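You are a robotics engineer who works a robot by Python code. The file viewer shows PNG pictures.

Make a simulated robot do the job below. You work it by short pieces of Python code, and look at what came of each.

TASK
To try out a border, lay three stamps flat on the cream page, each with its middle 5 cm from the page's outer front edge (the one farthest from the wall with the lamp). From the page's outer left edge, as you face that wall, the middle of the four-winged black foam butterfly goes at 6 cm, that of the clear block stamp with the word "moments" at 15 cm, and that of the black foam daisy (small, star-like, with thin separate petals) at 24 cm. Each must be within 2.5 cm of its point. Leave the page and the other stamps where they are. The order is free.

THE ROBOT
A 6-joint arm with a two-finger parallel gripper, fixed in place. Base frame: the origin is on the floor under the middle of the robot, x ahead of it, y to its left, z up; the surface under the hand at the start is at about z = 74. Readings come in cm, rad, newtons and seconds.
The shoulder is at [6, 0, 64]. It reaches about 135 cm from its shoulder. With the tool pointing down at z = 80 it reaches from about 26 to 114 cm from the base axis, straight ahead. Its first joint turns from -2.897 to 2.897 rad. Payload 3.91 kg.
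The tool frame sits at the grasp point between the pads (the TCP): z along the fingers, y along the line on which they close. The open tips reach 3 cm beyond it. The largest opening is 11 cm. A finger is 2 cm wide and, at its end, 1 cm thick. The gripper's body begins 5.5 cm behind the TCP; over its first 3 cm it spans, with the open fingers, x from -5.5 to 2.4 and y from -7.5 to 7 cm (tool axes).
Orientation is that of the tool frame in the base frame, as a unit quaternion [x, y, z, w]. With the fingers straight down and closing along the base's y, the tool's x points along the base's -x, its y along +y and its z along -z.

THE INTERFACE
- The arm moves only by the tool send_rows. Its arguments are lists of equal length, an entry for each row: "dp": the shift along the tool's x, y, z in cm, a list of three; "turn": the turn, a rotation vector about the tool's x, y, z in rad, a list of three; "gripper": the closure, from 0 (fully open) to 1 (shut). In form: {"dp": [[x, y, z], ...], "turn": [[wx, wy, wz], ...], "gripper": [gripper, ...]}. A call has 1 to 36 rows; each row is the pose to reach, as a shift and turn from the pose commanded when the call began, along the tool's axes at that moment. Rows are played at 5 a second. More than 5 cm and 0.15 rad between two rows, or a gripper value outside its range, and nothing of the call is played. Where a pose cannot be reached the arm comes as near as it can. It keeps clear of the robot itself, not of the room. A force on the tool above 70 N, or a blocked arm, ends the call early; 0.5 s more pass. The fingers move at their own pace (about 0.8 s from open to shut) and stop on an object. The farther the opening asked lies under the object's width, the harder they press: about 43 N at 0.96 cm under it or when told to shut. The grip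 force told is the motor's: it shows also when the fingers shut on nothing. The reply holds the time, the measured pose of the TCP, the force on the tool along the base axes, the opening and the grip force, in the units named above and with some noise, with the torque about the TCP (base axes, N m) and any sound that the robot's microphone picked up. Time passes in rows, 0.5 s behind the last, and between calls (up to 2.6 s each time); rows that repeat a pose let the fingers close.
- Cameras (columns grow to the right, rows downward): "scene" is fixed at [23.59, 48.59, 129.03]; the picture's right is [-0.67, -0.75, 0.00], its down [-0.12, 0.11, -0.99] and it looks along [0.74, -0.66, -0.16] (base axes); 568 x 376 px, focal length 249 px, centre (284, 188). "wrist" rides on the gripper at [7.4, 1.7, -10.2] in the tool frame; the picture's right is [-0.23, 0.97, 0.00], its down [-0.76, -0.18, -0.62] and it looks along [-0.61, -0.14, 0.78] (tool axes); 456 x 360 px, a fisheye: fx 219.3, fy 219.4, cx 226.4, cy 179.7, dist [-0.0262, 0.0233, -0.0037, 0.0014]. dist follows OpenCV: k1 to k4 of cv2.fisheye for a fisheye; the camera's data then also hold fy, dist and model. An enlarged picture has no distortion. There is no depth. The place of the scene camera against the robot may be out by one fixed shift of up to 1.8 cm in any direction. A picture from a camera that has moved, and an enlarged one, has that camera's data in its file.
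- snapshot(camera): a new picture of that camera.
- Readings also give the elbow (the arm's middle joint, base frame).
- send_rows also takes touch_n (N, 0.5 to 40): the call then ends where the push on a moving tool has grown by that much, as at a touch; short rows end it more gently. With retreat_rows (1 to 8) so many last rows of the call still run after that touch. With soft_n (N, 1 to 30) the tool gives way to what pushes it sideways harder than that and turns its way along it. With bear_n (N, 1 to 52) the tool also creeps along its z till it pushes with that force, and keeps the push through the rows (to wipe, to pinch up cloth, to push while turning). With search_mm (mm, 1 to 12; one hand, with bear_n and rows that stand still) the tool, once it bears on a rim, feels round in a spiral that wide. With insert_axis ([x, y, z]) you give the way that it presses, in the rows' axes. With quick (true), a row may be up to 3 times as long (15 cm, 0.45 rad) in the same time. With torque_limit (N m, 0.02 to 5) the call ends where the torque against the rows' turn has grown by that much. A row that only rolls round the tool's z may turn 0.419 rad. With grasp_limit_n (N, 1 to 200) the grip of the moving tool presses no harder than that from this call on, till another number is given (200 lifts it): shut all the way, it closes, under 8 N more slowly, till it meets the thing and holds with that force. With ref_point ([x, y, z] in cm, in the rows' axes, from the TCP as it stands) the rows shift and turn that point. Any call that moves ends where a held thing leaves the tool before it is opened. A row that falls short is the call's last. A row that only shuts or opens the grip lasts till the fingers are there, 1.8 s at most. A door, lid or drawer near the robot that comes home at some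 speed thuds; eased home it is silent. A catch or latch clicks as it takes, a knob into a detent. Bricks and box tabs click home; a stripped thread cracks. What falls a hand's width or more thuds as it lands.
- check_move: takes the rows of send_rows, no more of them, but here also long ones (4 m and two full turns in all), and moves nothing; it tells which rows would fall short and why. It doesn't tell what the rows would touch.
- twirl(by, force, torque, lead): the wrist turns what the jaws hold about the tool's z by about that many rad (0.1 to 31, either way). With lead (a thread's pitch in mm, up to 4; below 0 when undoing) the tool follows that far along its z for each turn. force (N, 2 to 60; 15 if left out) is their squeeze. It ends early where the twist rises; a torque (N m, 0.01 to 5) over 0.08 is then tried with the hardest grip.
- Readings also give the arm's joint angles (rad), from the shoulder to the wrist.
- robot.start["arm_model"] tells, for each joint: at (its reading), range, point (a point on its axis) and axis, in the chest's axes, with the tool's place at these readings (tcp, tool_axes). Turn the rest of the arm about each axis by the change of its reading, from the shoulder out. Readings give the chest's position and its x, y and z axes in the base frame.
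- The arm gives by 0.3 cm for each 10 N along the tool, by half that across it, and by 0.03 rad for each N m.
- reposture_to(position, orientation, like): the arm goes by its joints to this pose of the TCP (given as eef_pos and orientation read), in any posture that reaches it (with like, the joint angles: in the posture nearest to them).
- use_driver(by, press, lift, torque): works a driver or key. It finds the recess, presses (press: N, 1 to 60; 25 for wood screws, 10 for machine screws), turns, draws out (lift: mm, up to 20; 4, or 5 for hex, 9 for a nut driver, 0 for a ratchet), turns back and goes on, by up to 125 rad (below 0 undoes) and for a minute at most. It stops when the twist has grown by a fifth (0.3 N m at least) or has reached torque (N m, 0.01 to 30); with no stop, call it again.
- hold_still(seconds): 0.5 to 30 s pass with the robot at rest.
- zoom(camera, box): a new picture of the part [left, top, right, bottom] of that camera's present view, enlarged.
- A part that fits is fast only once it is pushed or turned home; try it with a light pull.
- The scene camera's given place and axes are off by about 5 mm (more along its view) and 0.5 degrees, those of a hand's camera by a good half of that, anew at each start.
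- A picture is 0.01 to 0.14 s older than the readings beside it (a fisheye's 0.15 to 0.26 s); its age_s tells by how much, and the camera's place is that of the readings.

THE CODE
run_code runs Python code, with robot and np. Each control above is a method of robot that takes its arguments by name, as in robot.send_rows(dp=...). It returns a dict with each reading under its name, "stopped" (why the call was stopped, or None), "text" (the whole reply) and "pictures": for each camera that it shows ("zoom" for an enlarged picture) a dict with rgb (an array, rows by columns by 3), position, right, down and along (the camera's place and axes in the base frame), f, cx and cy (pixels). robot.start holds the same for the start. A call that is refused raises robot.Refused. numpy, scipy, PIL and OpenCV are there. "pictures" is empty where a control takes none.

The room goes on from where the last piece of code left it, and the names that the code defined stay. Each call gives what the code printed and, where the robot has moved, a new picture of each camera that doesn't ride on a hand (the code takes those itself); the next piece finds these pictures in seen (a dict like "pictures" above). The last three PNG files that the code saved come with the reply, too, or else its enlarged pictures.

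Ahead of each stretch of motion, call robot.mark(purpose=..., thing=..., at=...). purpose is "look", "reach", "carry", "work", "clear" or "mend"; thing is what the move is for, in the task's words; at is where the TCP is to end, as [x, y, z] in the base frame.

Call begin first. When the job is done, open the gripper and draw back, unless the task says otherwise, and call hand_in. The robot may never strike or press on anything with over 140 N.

Request:
begin()

```text
The code runs in /workdir/runs/start0.
time: 0.0
eef_pos: [46.31, -42.13, 96.44]
orientation: [-0.001, 1.0, 0.0, 0.0]
wrist_force: [-0.2, 0.8, 0.5]
ft_torque: [-0.01, 0.0, -0.03]
opening: 11.01
grasp_force: 0.0
joint angles: [0.808, -0.019, 0.0, 1.787, 0.0, 1.372, -0.808]
elbow: [8.41, -2.26, 123.46]
chest position: [6.14, -0.2, 63.91]
chest axes: [[1.0, 0.0002, -0.0023], [-0.0002, 1.0, 0.0014], [0.0023, -0.0014, 1.0]]
at 0 s; pictures: scene
```

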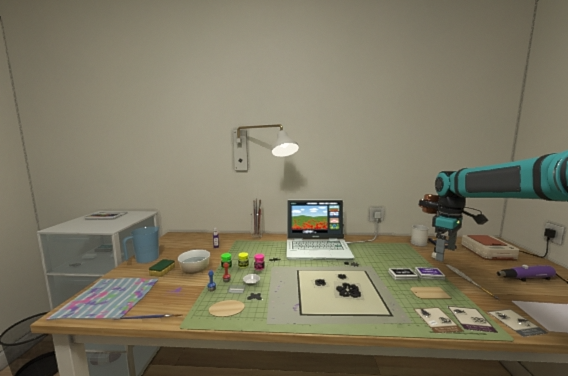

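```python
from PIL import Image
print(robot.start.keys())
print(robot.start['arm_model'])
for k,v in robot.start['pictures'].items():
    print(k,{a:b for a,b in v.items() if a!='rgb'})
z=robot.zoom(camera='scene',box=[190,230,430,350])
print(z['text'])
Image.fromarray(z['pictures']['zoom']['rgb']).save('a.png')
print(z['pictures']['zoom']['rgb'].shape)
z=robot.zoom(camera='scene',box=[200,250,295,320])
Image.fromarray(z['pictures']['zoom']['rgb']).save('b.png')
w=robot.snapshot(camera='wrist')
print(w['text'])
print({a:b for a,b in w['pictures']['wrist'].items() if a!='rgb'})
Image.fromarray(w['pictures']['wrist']['rgb']).save('c.png')
```

```text
dict_keys(['stopped', 'text', 'time', 'eef_pos', 'orientation', 'wrist_force', 'ft_torque', 'opening', 'grasp_force', 'joint angles', 'elbow', 'chest position', 'chest axes', 'pictures', 'arm_model'])
{'at': [0.80879, -0.0185, 0.0, 1.78652, 0.00052, 1.37148, -0.80826], 'range': [[-2.86234, 2.86234], [-1.46608, 2.05949], [0.0, 0.0], [0.03491, 2.56563], [-2.86234, 2.86234], [-2.00713, 2.00713], [-3.00197, 3.00197]], 'point': [[-0.11, 0.07, -14.93], [-0.15, 0.09, 0.07], [-0.42, 0.36, 17.85], [2.15, -2.37, 59.43], [14.63, -15.45, 60.58], [39.83, -41.86, 53.39], [39.86, -41.87, 46.39]], 'axis': [[0.0023, -0.0014, -1.0], [0.7234, 0.6904, 0.0007], [0.0, 0.0, 0.0], [0.7234, 0.6904, 0.0007], [0.6775, -0.7097, -0.1934], [0.7235, 0.6903, 0.0012], [0.0041, -0.0025, -1.0]], 'slides': [False, False, False, False, False, False, False], 'tcp': [39.92, -41.91, 32.89], 'tool_axes': [[-1.0, 0.0006, -0.0041], [0.0006, 1.0, -0.0025], [0.0041, -0.0025, -1.0]]}
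scene {'position': array([ 23.59,  48.59, 129.03]), 'right': array([-0.666, -0.746,  0.   ]), 'down': array([-0.1223,  0.1091, -0.9865]), 'along': array([ 0.7359, -0.657 , -0.1639]), 'f': 248.7, 'cx': 284.0, 'cy': 188.0, 'age_s': 0.097}
wrist {'position': array([ 39.07, -40.52, 106.77]), 'right': array([ 2.284e-01,  9.736e-01, -4.000e-04]), 'down': array([ 0.7623, -0.1786,  0.6222]), 'along': array([ 0.6056, -0.1425, -0.7828]), 'f': 219.3, 'cx': 226.4, 'cy': 179.7, 'fy': 219.4, 'dist': array([-0.0262,  0.0233, -0.0037,  0.0014]), 'model': 'fisheye', 'age_s': 0.203}
2.37 times; it has an f, cx and cy of its own
(376, 568, 3)
taken
{'position': array([ 39.07, -40.52, 106.77]), 'right': array([ 2.284e-01,  9.736e-01, -4.000e-04]), 'down': array([ 0.7623, -0.1786,  0.6222]), 'along': array([ 0.6056, -0.1425, -0.7828]), 'f': 219.3, 'cx': 226.4, 'cy': 179.7, 'fy': 219.4, 'dist': array([-0.0262,  0.0233, -0.0037,  0.0014]), 'model': 'fisheye', 'age_s': 0.203}
at 0 s; pictures: a.png, b.png, c.png
```

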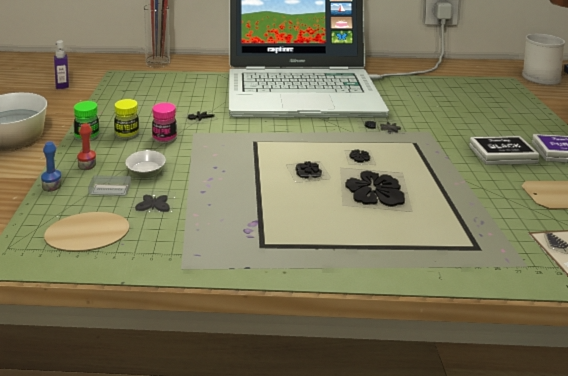

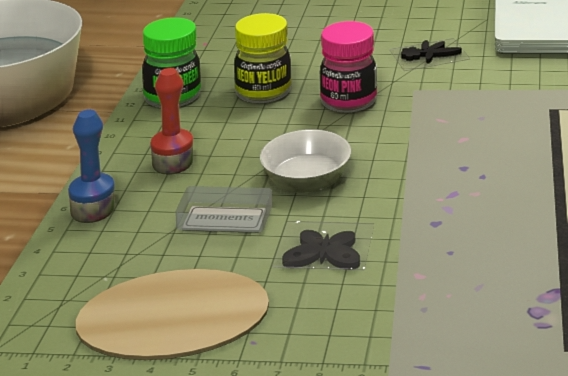

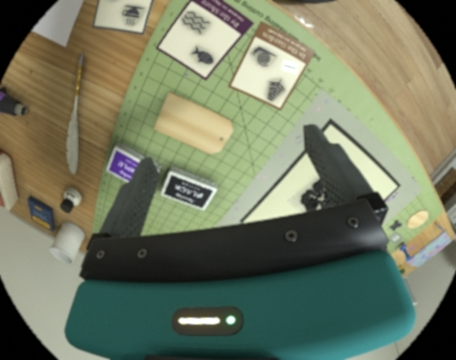

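```python
Z={}
def zz(name,box,cam='scene',up=2):
    z=robot.zoom(camera=cam,box=box)
    p=z['pictures']['zoom']; Z[name]=p
    im=Image.fromarray(p['rgb'])
    im=im.resize((im.width*up,im.height*up),Image.LANCZOS)
    im.save(name+'.png')
    print(name,z['text'],{a:b for a,b in p.items() if a!='rgb'})
    return p
zz('z1',[325,245,385,285])
zz('z2',[222,275,282,315])
zz('z3',[285,255,405,335])
```

```text
z1 9.40 times; it has an f, cx and cy of its own {'position': array([ 23.59,  48.59, 129.03]), 'right': array([-0.666, -0.746,  0.   ]), 'down': array([-0.1223,  0.1091, -0.9865]), 'along': array([ 0.7359, -0.657 , -0.1639]), 'f': 2338.0, 'cx': -383.4, 'cy': -535.8, 'age_s': 0.097}
z2 9.40 times; it has an f, cx and cy of its own {'position': array([ 23.59,  48.59, 129.03]), 'right': array([-0.666, -0.746,  0.   ]), 'down': array([-0.1223,  0.1091, -0.9865]), 'along': array([ 0.7359, -0.657 , -0.1639]), 'f': 2338.0, 'cx': 584.8, 'cy': -817.8, 'age_s': 0.097}
z3 4.70 times; it has an f, cx and cy of its own {'position': array([ 23.59,  48.59, 129.03]), 'right': array([-0.666, -0.746,  0.   ]), 'down': array([-0.1223,  0.1091, -0.9865]), 'along': array([ 0.7359, -0.657 , -0.1639]), 'f': 1169.0, 'cx': -2.7, 'cy': -314.9, 'age_s': 0.097}
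at 0 s; pictures: z1.png, z2.png, z3.png
```

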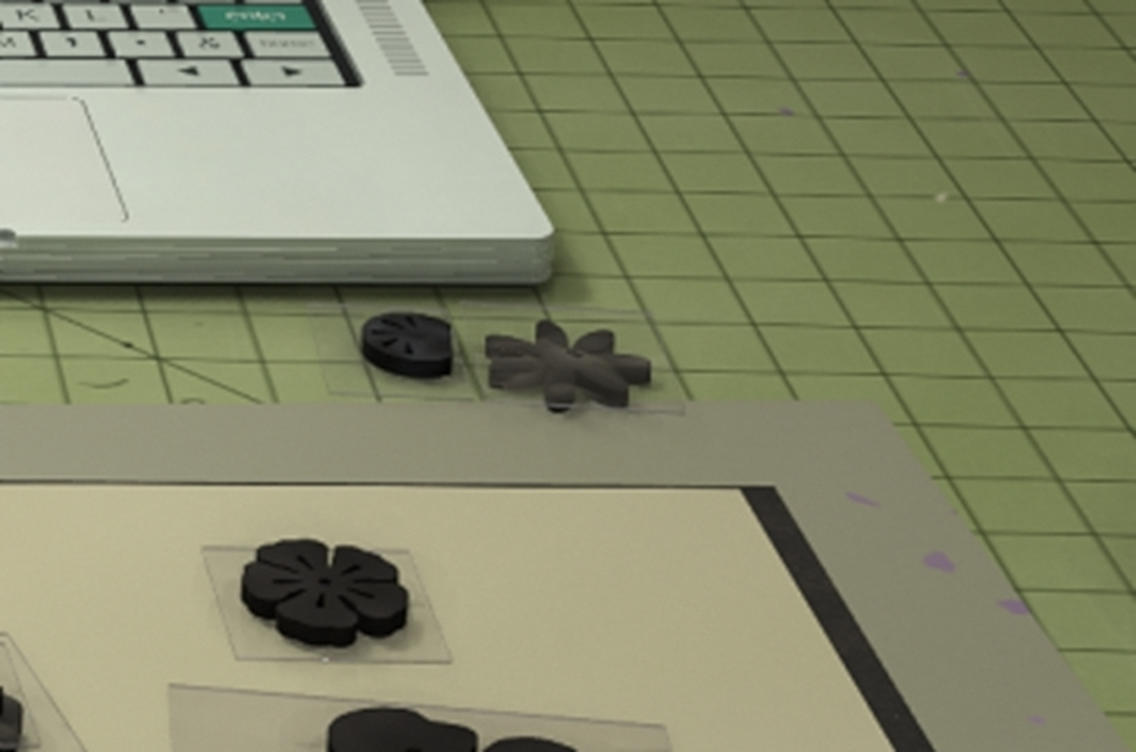

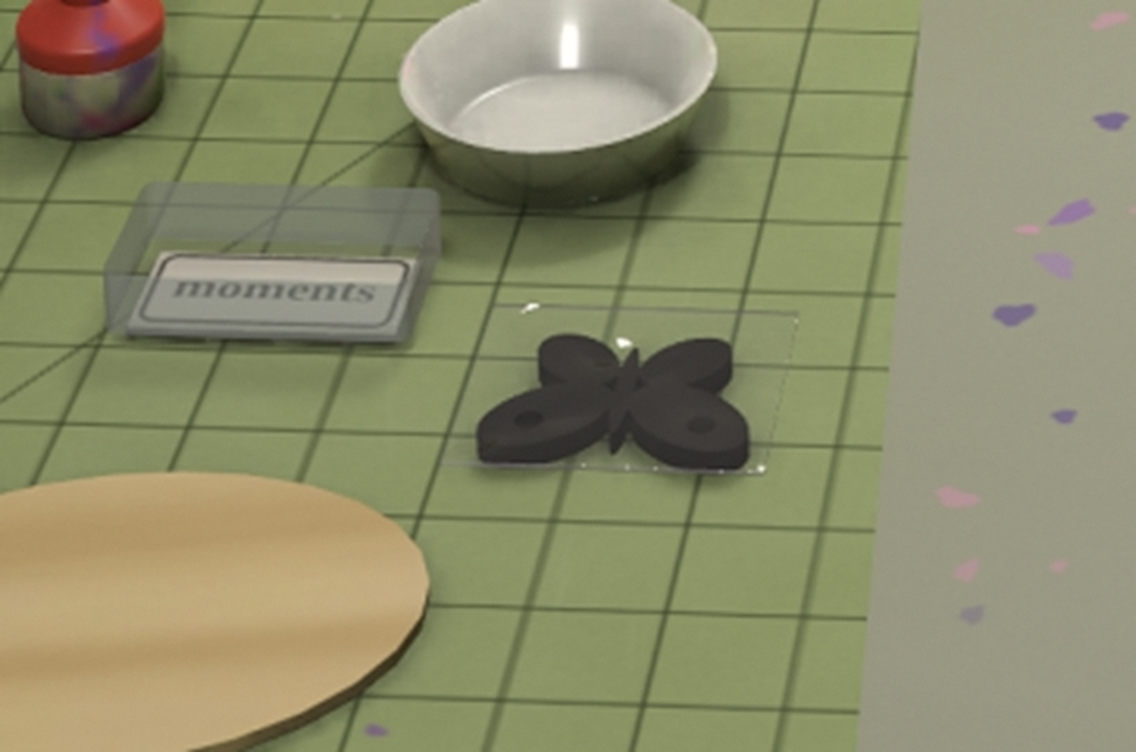

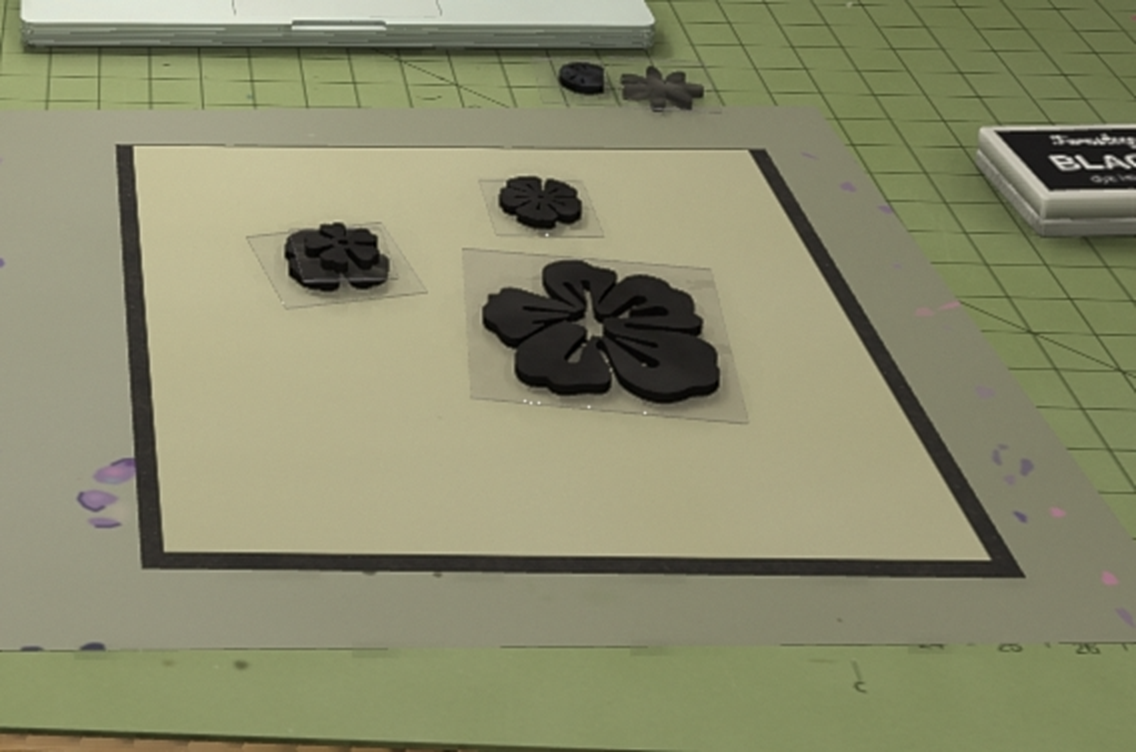

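```python
def ray(p,u,v):
    if p.get('model')=='fisheye':
        import cv2
        K=np.array([[p['f'],0,p['cx']],[0,p['fy'],p['cy']],[0,0,1]])
        x,y=cv2.fisheye.undistortPoints(np.array([[[u,v]]],float),K,np.array(p['dist']))[0,0]
    else:
        x=(u-p['cx'])/p['f']; y=(v-p['cy'])/p['f']
    d=np.array(p['along'])+x*np.array(p['right'])+y*np.array(p['down'])
    return np.array(p['position']),d/np.linalg.norm(d)
def hit(p,u,v,z=74.0,up=1):
    o,d=ray(p,(u+0.5)/up-0.5,(v+0.5)/up-0.5)
    return o+d*(z-o[2])/d[2]
np.set_printoptions(precision=2,suppress=True)
for zt in (74,74.5):
    C=[hit(Z['z3'],*q,z=zt,up=2) for q in [(116,144),(765,149),(1025,577),(142,568)]]
    print(C,[np.linalg.norm(C[i]-C[(i+1)%4]) for i in range(4)])
print('bfly plate',[hit(Z['z2'],*q,z=74.7,up=2) for q in [(497,304),(798,313),(763,472),(443,464)]])
print('moments bottom',[hit(Z['z2'],*q,z=74.0,up=2) for q in [(160,255),(418,260),(400,343),(127,337)]])
print('daisy',hit(Z['z1'],568,360,z=74.5,up=2),'round',hit(Z['z1'],408,338,z=74.5,up=2))
print('laptop corner',hit(Z['z1'],550,283,z=74,up=2),hit(Z['z1'],0,283,z=74,up=2))
zz('z4',[335,253,365,273])
zz('z5',[260,248,290,268])
zz('z6',[380,255,560,350])
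```

```text
[array([ 97.8 , -25.45,  74.  ]), array([ 76.78, -48.25,  74.  ]), array([ 54.62, -27.41,  74.  ]), array([75.52, -4.71, 74.  ])] [np.float64(31.009390326800084), np.float64(30.422515811569287), np.float64(30.862314245428152), np.float64(30.436250613196123)]
[array([ 97.12, -24.77,  74.5 ]), array([ 76.3 , -47.37,  74.5 ]), array([ 54.34, -26.72,  74.5 ]), array([75.05, -4.22, 74.5 ])] [np.float64(30.727640460120107), np.float64(30.146098259219933), np.float64(30.581900705128056), np.float64(30.159708267083147)]
bfly plate [array([97.65,  0.77, 74.7 ]), array([93.33, -3.59, 74.7 ]), array([89.56,  0.11, 74.7 ]), array([93.84,  4.53, 74.7 ])]
moments bottom [array([104.8 ,   4.41,  74.  ]), array([101.05,   0.48,  74.  ]), array([98.75,  2.39, 74.  ]), array([102.62,   6.41,  74.  ])]
daisy [ 83.11 -49.33  74.5 ] round [ 86.47 -47.36  74.5 ]
laptop corner [ 86.38 -53.67  74.  ] [ 95.97 -42.93  74.  ]
z4 16.00 times; it has an f, cx and cy of its own {'position': array([ 23.59,  48.59, 129.03]), 'right': array([-0.67, -0.75,  0.  ]), 'down': array([-0.12,  0.11, -0.99]), 'along': array([ 0.74, -0.66, -0.16]), 'f': 3979.6, 'cx': -772.0, 'cy': -1012.0, 'age_s': 0.097}
z5 16.00 times; it has an f, cx and cy of its own {'position': array([ 23.59,  48.59, 129.03]), 'right': array([-0.67, -0.75,  0.  ]), 'down': array([-0.12,  0.11, -0.99]), 'along': array([ 0.74, -0.66, -0.16]), 'f': 3979.6, 'cx': 428.0, 'cy': -932.0, 'age_s': 0.097}
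z6 3.16 times; it has an f, cx and cy of its own {'position': array([ 23.59,  48.59, 129.03]), 'right': array([-0.67, -0.75,  0.  ]), 'down': array([-0.12,  0.11, -0.99]), 'along': array([ 0.74, -0.66, -0.16]), 'f': 784.9, 'cx': -302.9, 'cy': -173.3, 'age_s': 0.097}
at 0 s; pictures: z4.png, z5.png, z6.png
```

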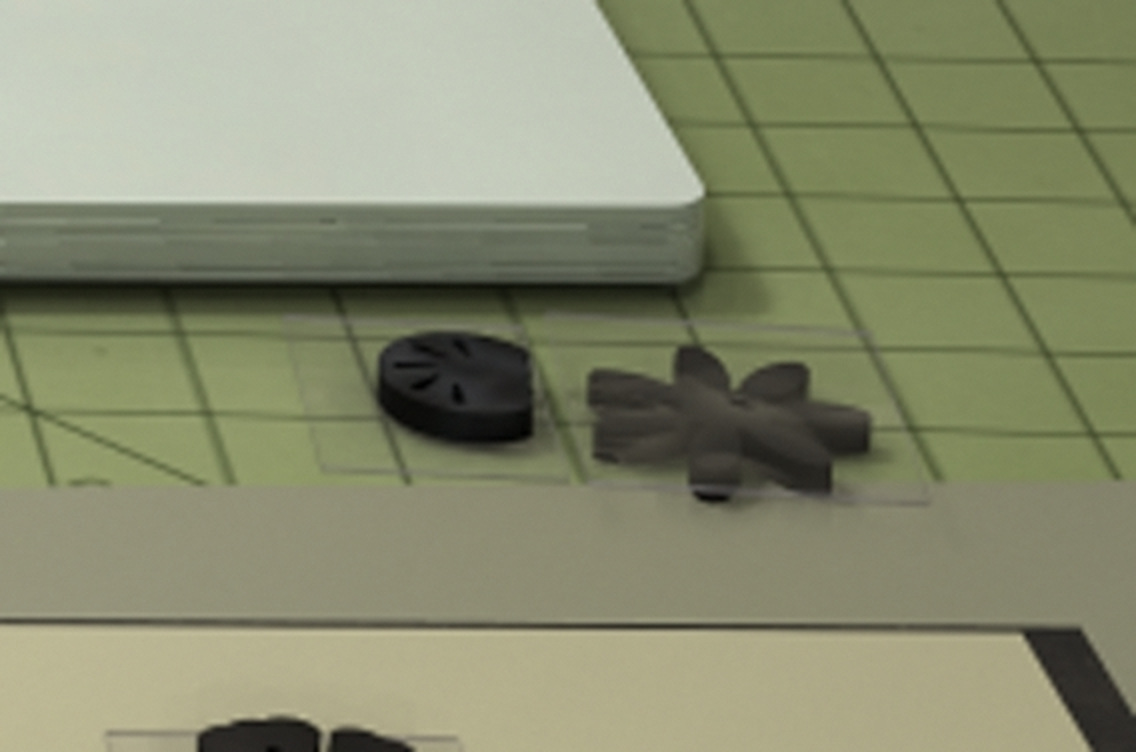

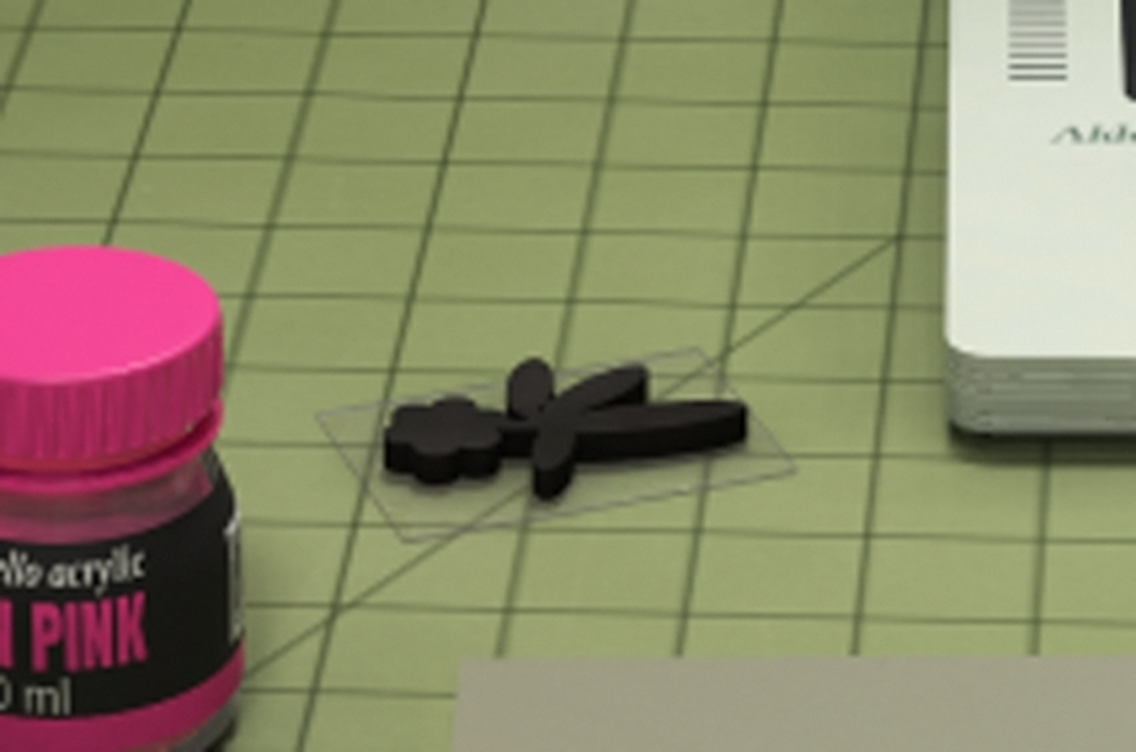

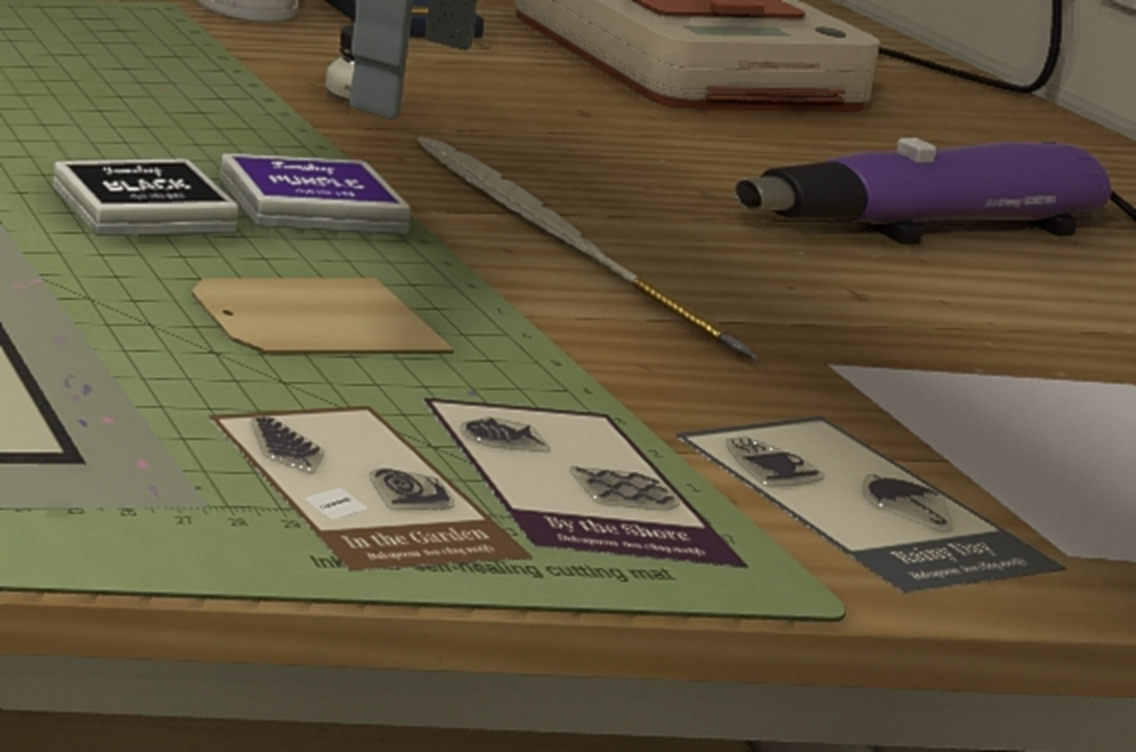

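```python
zz('g1',[405,185,495,275])
zz('w1',[230,90,430,250],cam='wrist')
zz('w2',[80,100,260,260],cam='wrist')
```

```text
g1 4.18 times; it has an f, cx and cy of its own {'position': array([ 23.59,  48.59, 129.03]), 'right': array([-0.67, -0.75,  0.  ]), 'down': array([-0.12,  0.11, -0.99]), 'along': array([ 0.74, -0.66, -0.16]), 'f': 1039.1, 'cx': -409.5, 'cy': 12.5, 'age_s': 0.097}
w1 1.41 times; it has an f, cx and cy of its own {'position': array([ 39.07, -40.52, 106.77]), 'right': array([ 0.23,  0.97, -0.  ]), 'down': array([ 0.76, -0.18,  0.62]), 'along': array([ 0.61, -0.14, -0.78]), 'f': 310.0, 'cx': -5.4, 'cy': 252.8, 'age_s': 0.203}
w2 2.06 times; it has an f, cx and cy of its own {'position': array([ 39.07, -40.52, 106.77]), 'right': array([ 0.23,  0.97, -0.  ]), 'down': array([ 0.76, -0.18,  0.62]), 'along': array([ 0.61, -0.14, -0.78]), 'f': 452.1, 'cx': 382.3, 'cy': 226.9, 'age_s': 0.203}
at 0 s; pictures: g1.png, w1.png, w2.png
```

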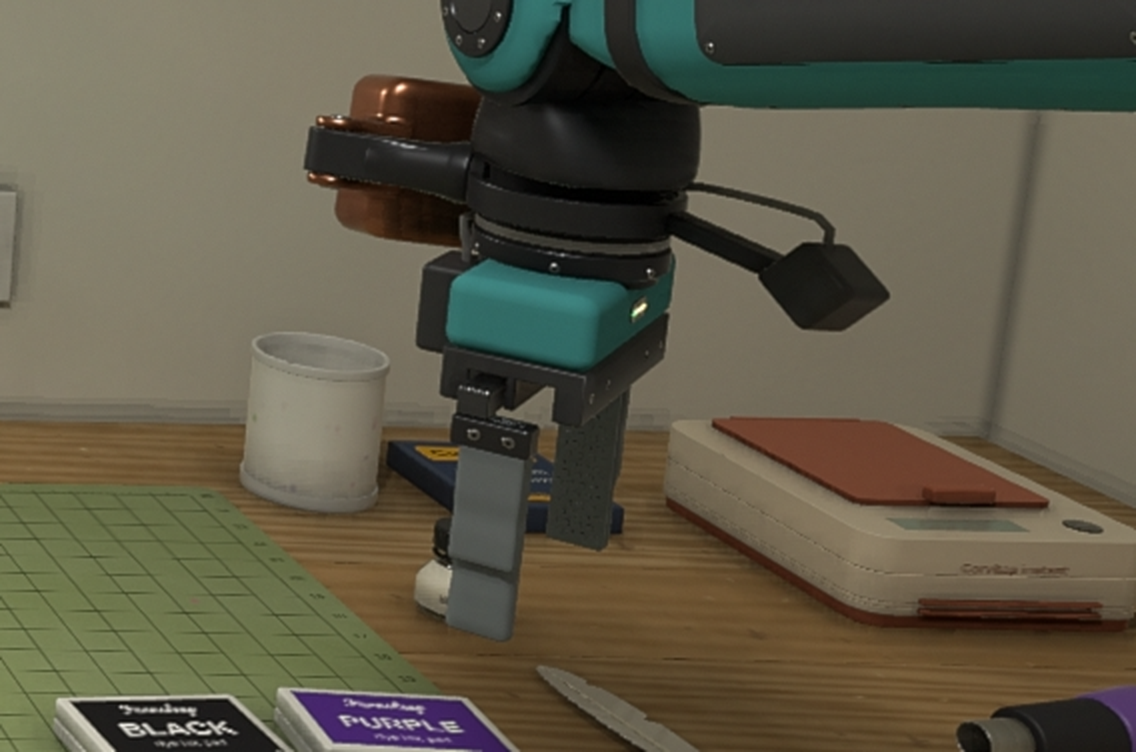

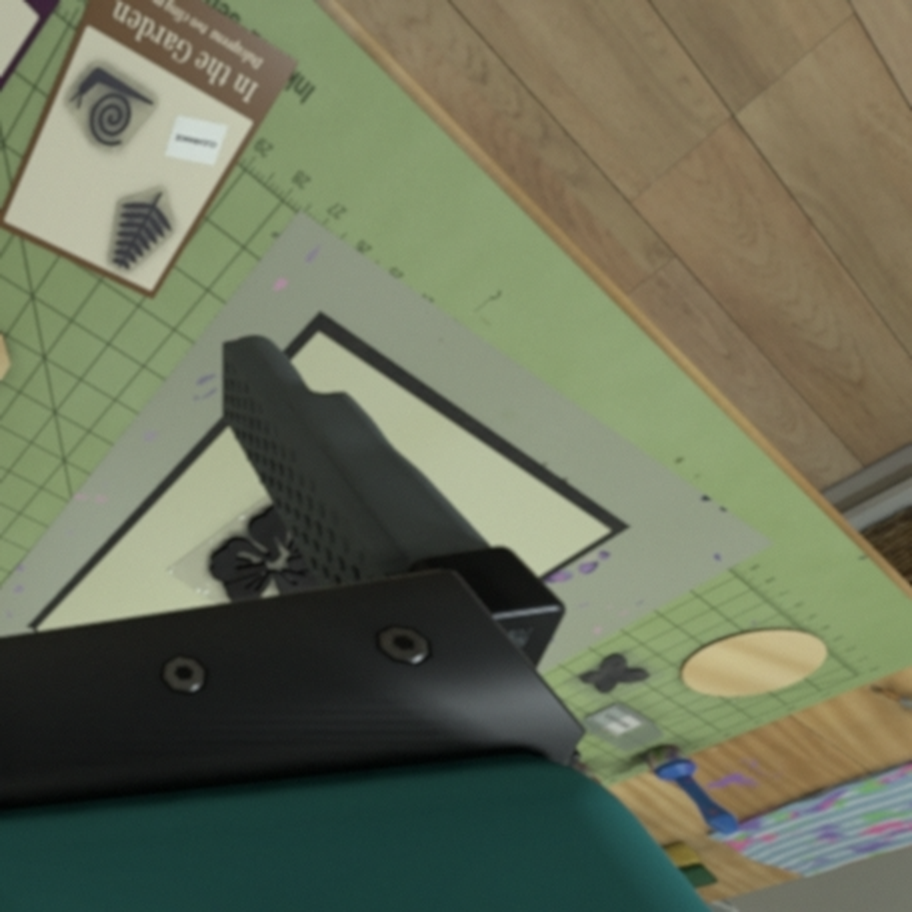

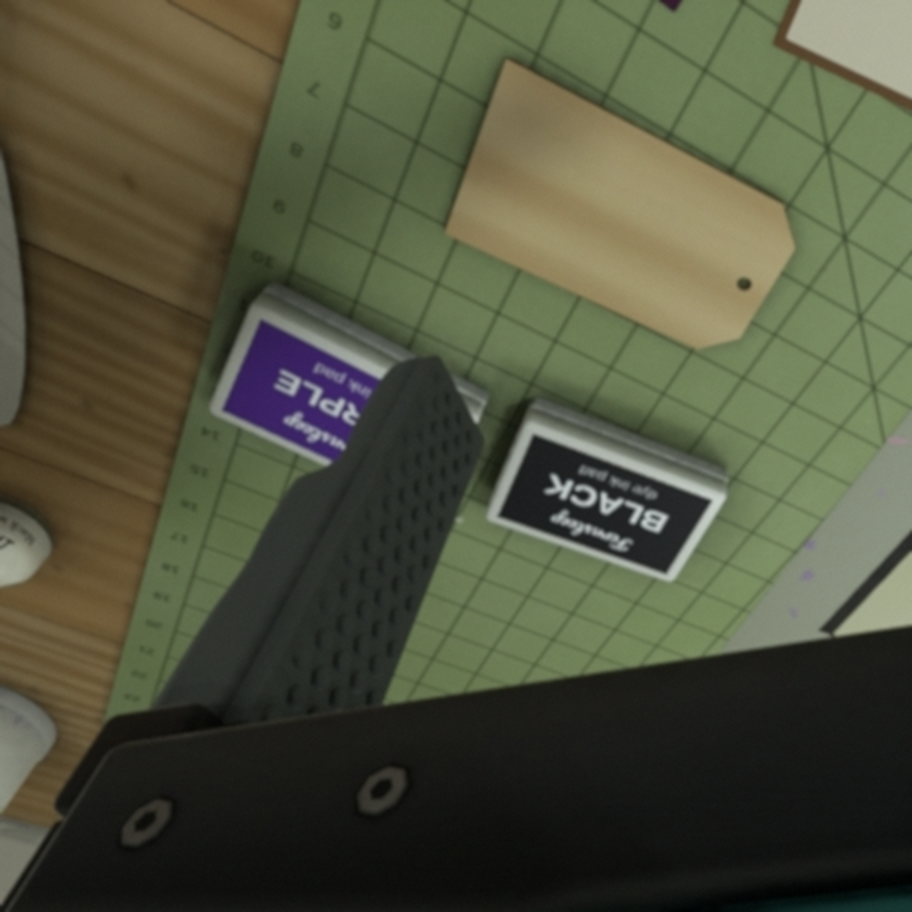

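```python
def tri(obs):
    A=np.zeros((3,3));b=np.zeros(3);R=[]
    for p,u,v,up in obs:
        o,d=ray(p,(u+0.5)/up-0.5,(v+0.5)/up-0.5)
        M=np.eye(3)-np.outer(d,d);A+=M;b+=M@o;R.append((o,M))
    x=np.linalg.solve(A,b)
    return x,[round(float(np.linalg.norm(M@(x-o))),2) for o,M in R]
for zt in (73.5,74,74.5):
    C=[hit(Z['w1'],*q,z=zt,up=2) for q in [(629,526),(319,312),(29,628)]]
    print(zt,C,np.linalg.norm(C[0]-C[1]),np.linalg.norm(C[1]-C[2]))
print(tri([(Z['w1'],629,526,2),(Z['z3'],142,568,2)]))
print(tri([(Z['w1'],319,312,2),(Z['z3'],1025,577,2)]))
print(tri([(Z['w1'],29,628,2),(Z['z3'],765,149,2)]))
print('bfly',tri([(Z['w1'],614,674,2),(Z['z2'],622,400,2)]))
# scene cam offset from the finger tips
def proj(p,X):
    d=np.array(X)-p['position']
    x,y,z=d@p['right'],d@p['down'],d@p['along']
    return np.array([p['cx']+p['f']*x/z,p['cy']+p['f']*y/z])
t=np.array(robot.start['eef_pos'])
for q in [(1,6.2,-3),(-1,6.2,-3),(1,-5.5,-3),(-1,-5.5,-3)]:
    print(q,proj(Z['g1'],t+q)*2+0.5)
zz('z7',[195,245,275,305])
```

```text
73.5 [array([76.8 , -3.22, 73.5 ]), array([ 55.68, -25.87,  73.5 ]), array([ 77.85, -46.36,  73.5 ])] 30.967763770125316 30.186755850601255
74 [array([76.23, -3.78, 74.  ]), array([ 55.43, -26.09,  74.  ]), array([ 77.27, -46.27,  74.  ])] 30.502363052209397 29.733092552575993
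74.5 [array([75.67, -4.34, 74.5 ]), array([ 55.18, -26.31,  74.5 ]), array([ 76.69, -46.18,  74.5 ])] 30.03696233429348 29.27942925455072
(array([75.4 , -4.44, 74.44]), [0.22, 0.22])
(array([ 54.61, -26.53,  74.8 ]), [0.38, 0.38])
(array([ 75.6 , -46.02,  75.33]), [0.08, 0.08])
bfly (array([93.42,  0.69, 74.65]), [0.06, 0.06])
(1, 6.2, -3) [427.45 631.61]
(-1, 6.2, -3) [486.95 649.71]
(1, -5.5, -3) [526.42 547.08]
(-1, -5.5, -3) [582.26 562.09]
z7 6.27 times; it has an f, cx and cy of its own {'position': array([ 23.59,  48.59, 129.03]), 'right': array([-0.67, -0.75,  0.  ]), 'down': array([-0.12,  0.11, -0.99]), 'along': array([ 0.74, -0.66, -0.16]), 'f': 1558.7, 'cx': 591.1, 'cy': -357.2, 'age_s': 0.097}
at 0 s; pictures: z7.png
```

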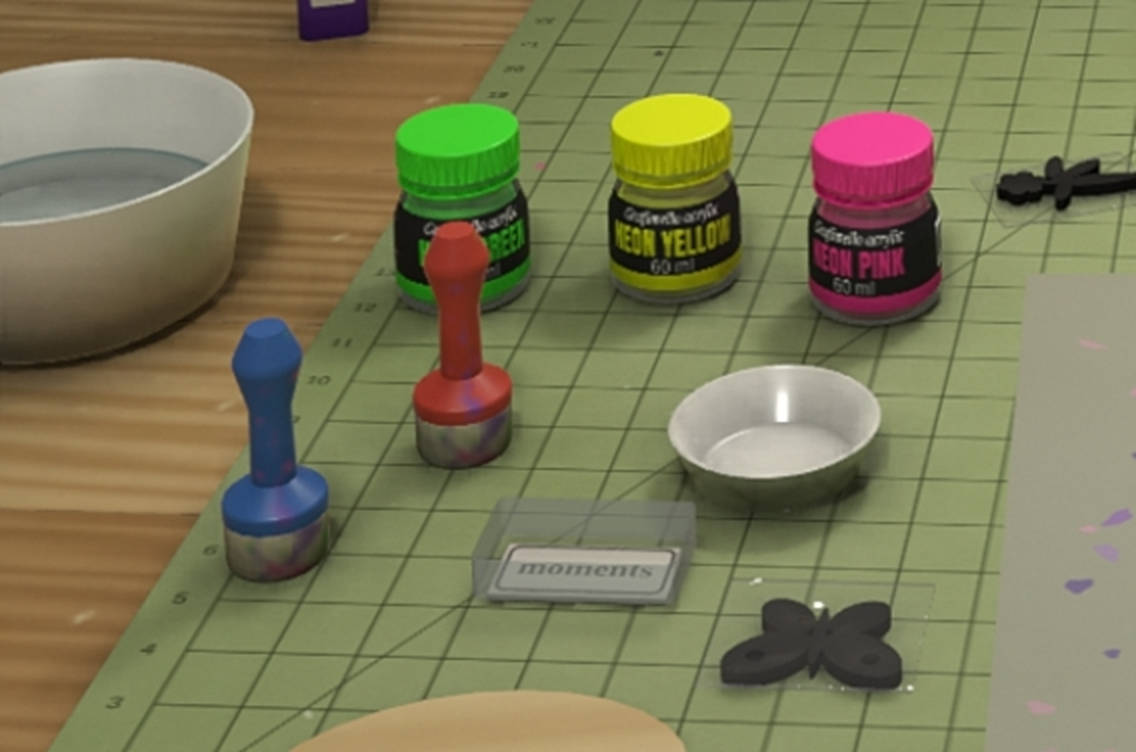

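```python
zt=74.3
C=[hit(Z['z3'],*q,z=zt,up=2) for q in [(116,144),(765,149),(1025,577),(142,568)]]
BL,BR,FR,FL=C
u=(FR-FL)+(BR-BL);u/=np.linalg.norm(u); v=np.array([-u[1],u[0],0])
print(u,v,np.degrees(np.arctan2(u[1],u[0])))
def pg(X): return np.array([(X-FL)@u,(X-FL)@v,X[2]])
print('page',[pg(c) for c in C])
print('daisy plate',[pg(hit(Z['z4'],*q,z=zt+.75,up=2)) for q in [(545,315),(868,330),(930,501),(590,482)]])
print('round plate',[pg(hit(Z['z4'],*q,z=zt+.1,up=2)) for q in [(283,316),(520,325),(567,480),(322,470)]])
print('laptop',[pg(hit(Z['z4'],*q,z=zt+.2,up=2)) for q in [(0,281),(690,284)]])
print('laptop top',[pg(hit(Z['z4'],*q,z=zt+1.9,up=2)) for q in [(0,202),(700,204)]])
print('hib',[pg(hit(Z['z3'],*q,z=zt+.1,up=2)) for q in [(463,248),(710,268),(746,421),(472,397)]])
print('bfly',[pg(hit(Z['z2'],*q,z=zt+.75,up=2)) for q in [(497,304),(798,313),(763,472),(443,464)]])
print('mom bottom',[pg(hit(Z['z2'],*q,z=zt,up=2)) for q in [(160,255),(418,260),(400,343),(127,337)]])
for h in (1.2,1.5,1.8): print('mom top',h,[pg(hit(Z['z2'],*q,z=zt+h,up=2)) for q in [(145,183),(441,189),(420,272),(105,266)]])
print('dish',[pg(hit(Z['z7'],*q,z=zt+2,up=2)) for q in [(668,428),(880,415),(770,477),(780,366)]])
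for n,b,t_ in [('red',(463,440),(457,230)),('blue',(277,553),(267,326))]:
    B=hit(Z['z7'],*b,z=zt,up=2); o,d=ray(Z['z7'],t_[0]/2,t_[1]/2); s=np.linalg.norm((B-o)[:2])/np.linalg.norm(d[:2]); print(n,pg(B),(o+d*s)[2]-zt)
```

```text
[-0.68 -0.74  0.  ] [ 0.74 -0.68  0.  ] -132.64465299888062
page [array([ 0.17, 30.27, 74.3 ]), array([31.01, 30.26, 74.3 ]), array([30.69,  0.01, 74.3 ]), array([ 0. ,  0. , 74.3])]
daisy plate [array([25.49, 38.2 , 75.05]), array([30.18, 37.78, 75.05]), array([29.55, 32.43, 75.05]), array([24.85, 32.93, 75.05])]
round plate [array([21.87, 39.46, 74.4 ]), array([25.39, 39.21, 74.4 ]), array([24.88, 34.27, 74.4 ]), array([21.4 , 34.53, 74.4 ])]
laptop [array([17.76, 40.36, 74.5 ]), array([28.25, 40.42, 74.5 ])]
laptop top [array([17.55, 39.46, 76.2 ]), array([28.1 , 39.56, 76.2 ])]
hib [array([15.01, 21.03, 74.4 ]), array([25.35, 19.57, 74.4 ]), array([23.63,  8.69, 74.4 ]), array([13.37, 10.08, 74.4 ])]
bfly [array([-18.9 ,  12.41,  75.05]), array([-12.8 ,  12.19,  75.05]), array([-12.97,   6.94,  75.05]), array([-19.09,   7.1 ,  75.05])]
mom bottom [array([-26.39,  15.28,  74.3 ]), array([-20.99,  15.18,  74.3 ]), array([-20.84,  12.21,  74.3 ]), array([-26.39,  12.34,  74.3 ])]
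mom top 1.2 [array([-26.83,  15.99,  75.5 ]), array([-20.6 ,  15.85,  75.5 ]), array([-20.51,  12.8 ,  75.5 ]), array([-26.93,  12.91,  75.5 ])]
mom top 1.5 [array([-26.7 ,  15.48,  75.8 ]), array([-20.51,  15.35,  75.8 ]), array([-20.41,  12.31,  75.8 ]), array([-26.8 ,  12.42,  75.8 ])]
mom top 1.8 [array([-26.57,  14.98,  76.1 ]), array([-20.41,  14.85,  76.1 ]), array([-20.32,  11.82,  76.1 ]), array([-26.67,  11.94,  76.1 ])]
dish [array([-22.01,  18.84,  76.3 ]), array([-15.27,  19.75,  76.3 ]), array([-18.3 ,  15.98,  76.3 ]), array([-18.97,  22.84,  76.3 ])]
red [-29.36  21.5   74.3 ] 7.40952616060531
blue [-33.53  14.79  74.3 ] 7.54573509713542
at 0 s; pictures: none, as the robot has not moved
```

```python
from scipy.spatial.transform import Rotation as Rot, Slerp
from scipy.interpolate import CubicSpline, PchipInterpolator
def Rdown(ang):  # ang: heading of tool x in the base frame (deg)
    a=np.radians(ang); x=np.array([np.cos(a),np.sin(a),0]); z=np.array([0,0,-1.]); return Rot.from_matrix(np.c_[x,np.cross(z,x),z])
cmd={'p':np.array(robot.start['eef_pos'],float),'R':Rot.from_quat(robot.start['orientation']),'g':0.0}
def G(op): return float(np.clip(1-op/11.0,0,1))
def rows_for(P,Rs,gs):
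    Ri=cmd['R'].inv()
    return dict(dp=[Ri.apply(p-cmd['p']).tolist() for p in P],turn=[(Ri*r).as_rotvec().tolist() for r in Rs],gripper=[float(g) for g in gs])
def ease(t): return 0.5-0.5*np.cos(np.pi*t)
def plan(way,R=None,g=None,step=4.0,rspan=(0,1),gspan=(0,1),rad=4.0,n=None):
    pts=[cmd['p']]+[np.array(w,float) for w in way]
    # polyline with rounded corners
    D=[pts[0]]
    for i in range(1,len(pts)-1):
        a,b,c=pts[i-1],pts[i],pts[i+1]
        r1=min(rad,np.linalg.norm(b-a)*(0.6 if i==1 else 0.5)); r2=min(rad,np.linalg.norm(c-b)*(0.6 if i==len(pts)-2 else 0.5))
        s=b+(a-b)/np.linalg.norm(a-b)*r1; e=b+(c-b)/np.linalg.norm(c-b)*r2
        for t in np.linspace(0,1,15): D.append((1-t)**2*s+2*t*(1-t)*b+t*t*e)
    D.append(pts[-1]); D=np.array(D)
    S=np.r_[0,np.cumsum(np.linalg.norm(np.diff(D,axis=0),axis=1)+1e-9)]
    R=cmd['R'] if R is None else R; g=cmd['g'] if g is None else g
    ang=(cmd['R'].inv()*R).magnitude()
    if n is None: n=int(max(3,np.ceil(S[-1]*np.pi/2/step),np.ceil(ang*np.pi/2/0.13/(rspan[1]-rspan[0]))))
    T=np.arange(1,n+1)/n
    P=np.array([np.interp(ease(T)*S[-1],S,D[:,k]) for k in range(3)]).T
    sl=Slerp([0,1],Rot.concatenate([cmd['R'],R]))
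    Rs=[sl(float(ease(np.clip((t-rspan[0])/(rspan[1]-rspan[0]),0,1)))) for t in T]
    gs=[cmd['g']+(g-cmd['g'])*np.clip((t-gspan[0])/(gspan[1]-gspan[0]),0,1) for t in T]
    return P,Rs,gs
def send(P,Rs,gs,**kw):
    global last
    r=robot.send_rows(**rows_for(P,Rs,gs),**kw); last=r
    cmd['g']=gs[-1]
    if r['stopped']:
        cmd['p']=np.array(r['eef_pos'],float); cmd['R']=Rs[-1]
    else:
        cmd['p']=np.array(P[-1]); cmd['R']=Rs[-1]
    print(r['text']); print('cmd',cmd['p'])
    return r
def wsnap(name,up=2):
    p=robot.snapshot(camera='wrist')['pictures']['wrist'];Z[name]=p
    im=Image.fromarray(p['rgb']);im.resize((im.width*up,im.height*up),Image.LANCZOS).save(name+'.png');return p
def W(a,b,z): 
    X=FL+a*u+b*v; X[2]=z; return X
uang=-132.64
tgt=W(27.5,35.0,85.5)+np.array([0.4,0.4,0])
pl=plan([tgt+np.array([-8,1,6]),tgt],R=Rdown(uang-6),g=G(6.6),rad=10)
print(len(pl[0]),robot.check_move(**rows_for(*pl))['text'])
robot.mark(purpose='reach',thing='black foam daisy',at=tgt.tolist())
send(*pl)
wsnap('wa')
zz('wb',[150,70,310,230],cam='wrist')
```

```text
16 every row is in reach
time: 4.6
eef_pos: [82.77, -48.08, 85.6]
orientation: [-0.351, 0.936, 0.0, -0.004]
wrist_force: [0.4, -0.4, 0.1]
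ft_torque: [0.01, -0.03, 0.03]
opening: 6.59
grasp_force: 0.1
joint angles: [0.559, 0.56, 0.0, 1.187, -0.003, 1.391, -1.276]
elbow: [35.97, -18.95, 111.46]
joints allow a turn about the tool's z of: [4.189, -1.571]
chest position: [6.34, -0.08, 63.95]
chest axes: [[1.0, 0.0, -0.0049], [0.0, 1.0, 0.0025], [0.0049, -0.0025, 1.0]]
cmd [ 82.75 -47.95  85.5 ]
wb 2.45 times; it has an f, cx and cy of its own {'position': array([ 76.27, -51.82,  95.99]), 'right': array([-0.47,  0.88,  0.  ]), 'down': array([0.69, 0.37, 0.62]), 'along': array([ 0.55,  0.29, -0.78]), 'f': 538.0, 'cx': 216.4, 'cy': 318.3, 'age_s': 0.208}
at 5 s; pictures: scene, wa.png, wb.png
```

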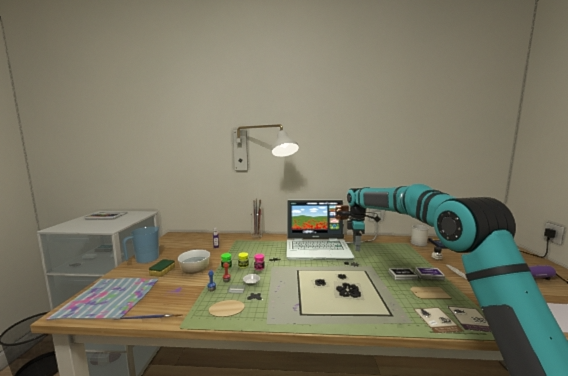

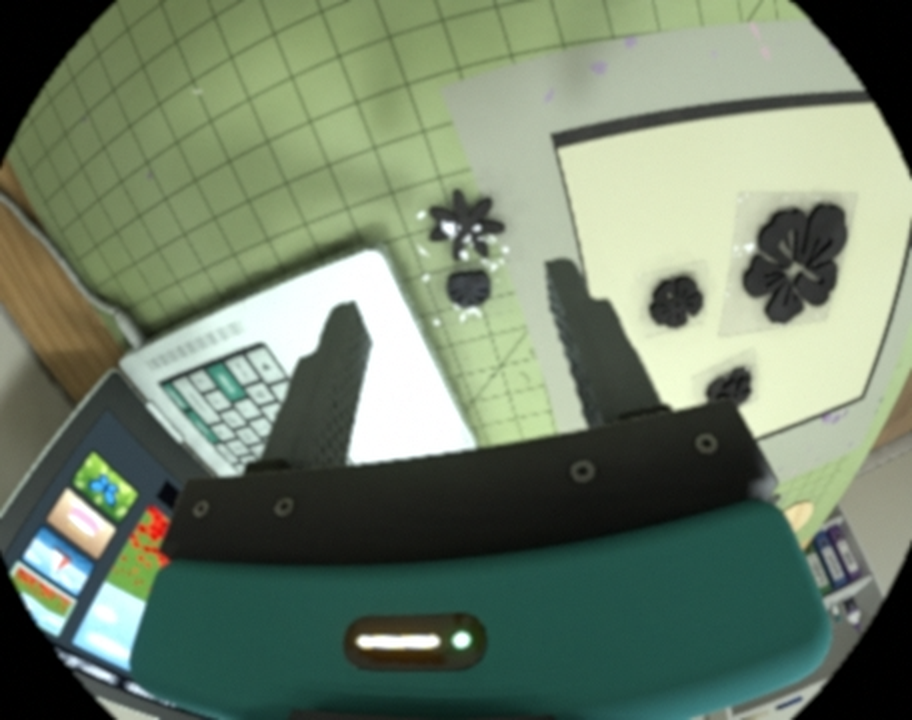

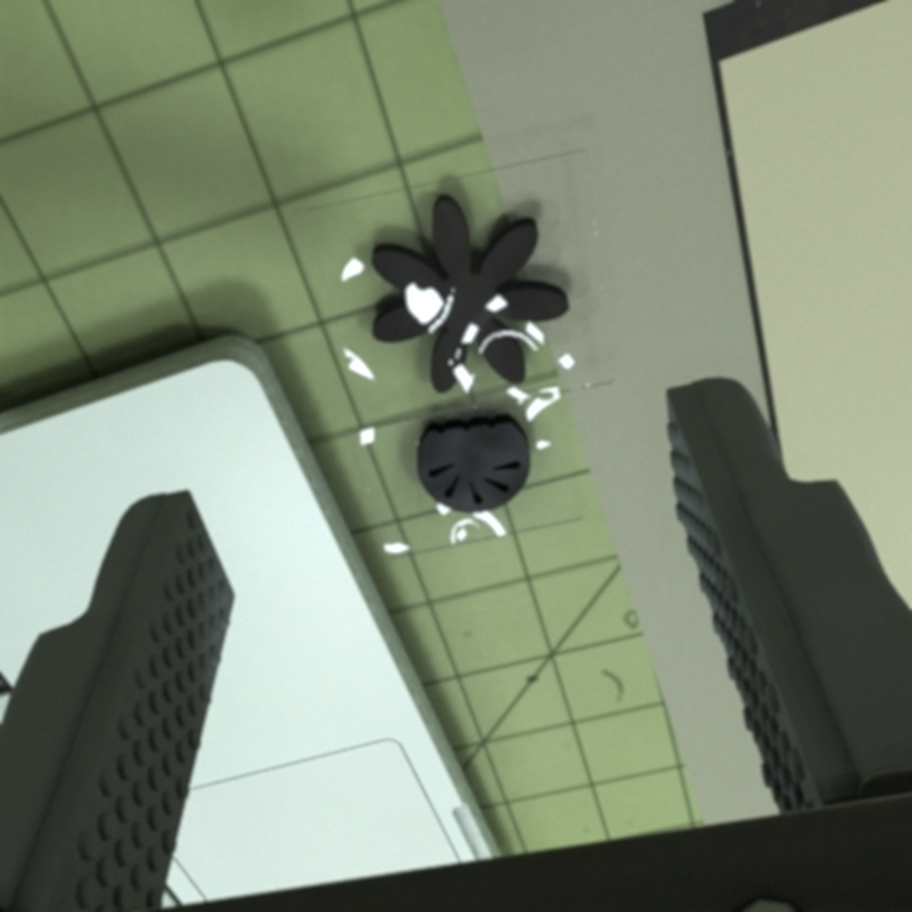

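```python
def zavg(name,box,cam='wrist',n=6,up=2,enh=False):
    acc=0
    for i in range(n):
        p=robot.zoom(camera=cam,box=box)['pictures']['zoom']; acc=acc+p['rgb'].astype(float)
    p=dict(p); a=acc/n; p['rgb']=a; Z[name]=p
    if enh:
        import cv2
        a=np.clip(a+enh*(cv2.GaussianBlur(a,(0,0),1.0)-cv2.GaussianBlur(a,(0,0),7)),0,255)
    im=Image.fromarray(a.astype(np.uint8)); im.resize((im.width*up,im.height*up),Image.LANCZOS).save(name+'.png')
    return p
zavg('wc',[190,80,275,165],enh=4)
zavg('wd',[150,20,330,200])
zavg('sd',[335,225,385,275],cam='scene')
```

```text
at 5 s; pictures: wc.png, wd.png, sd.png
```

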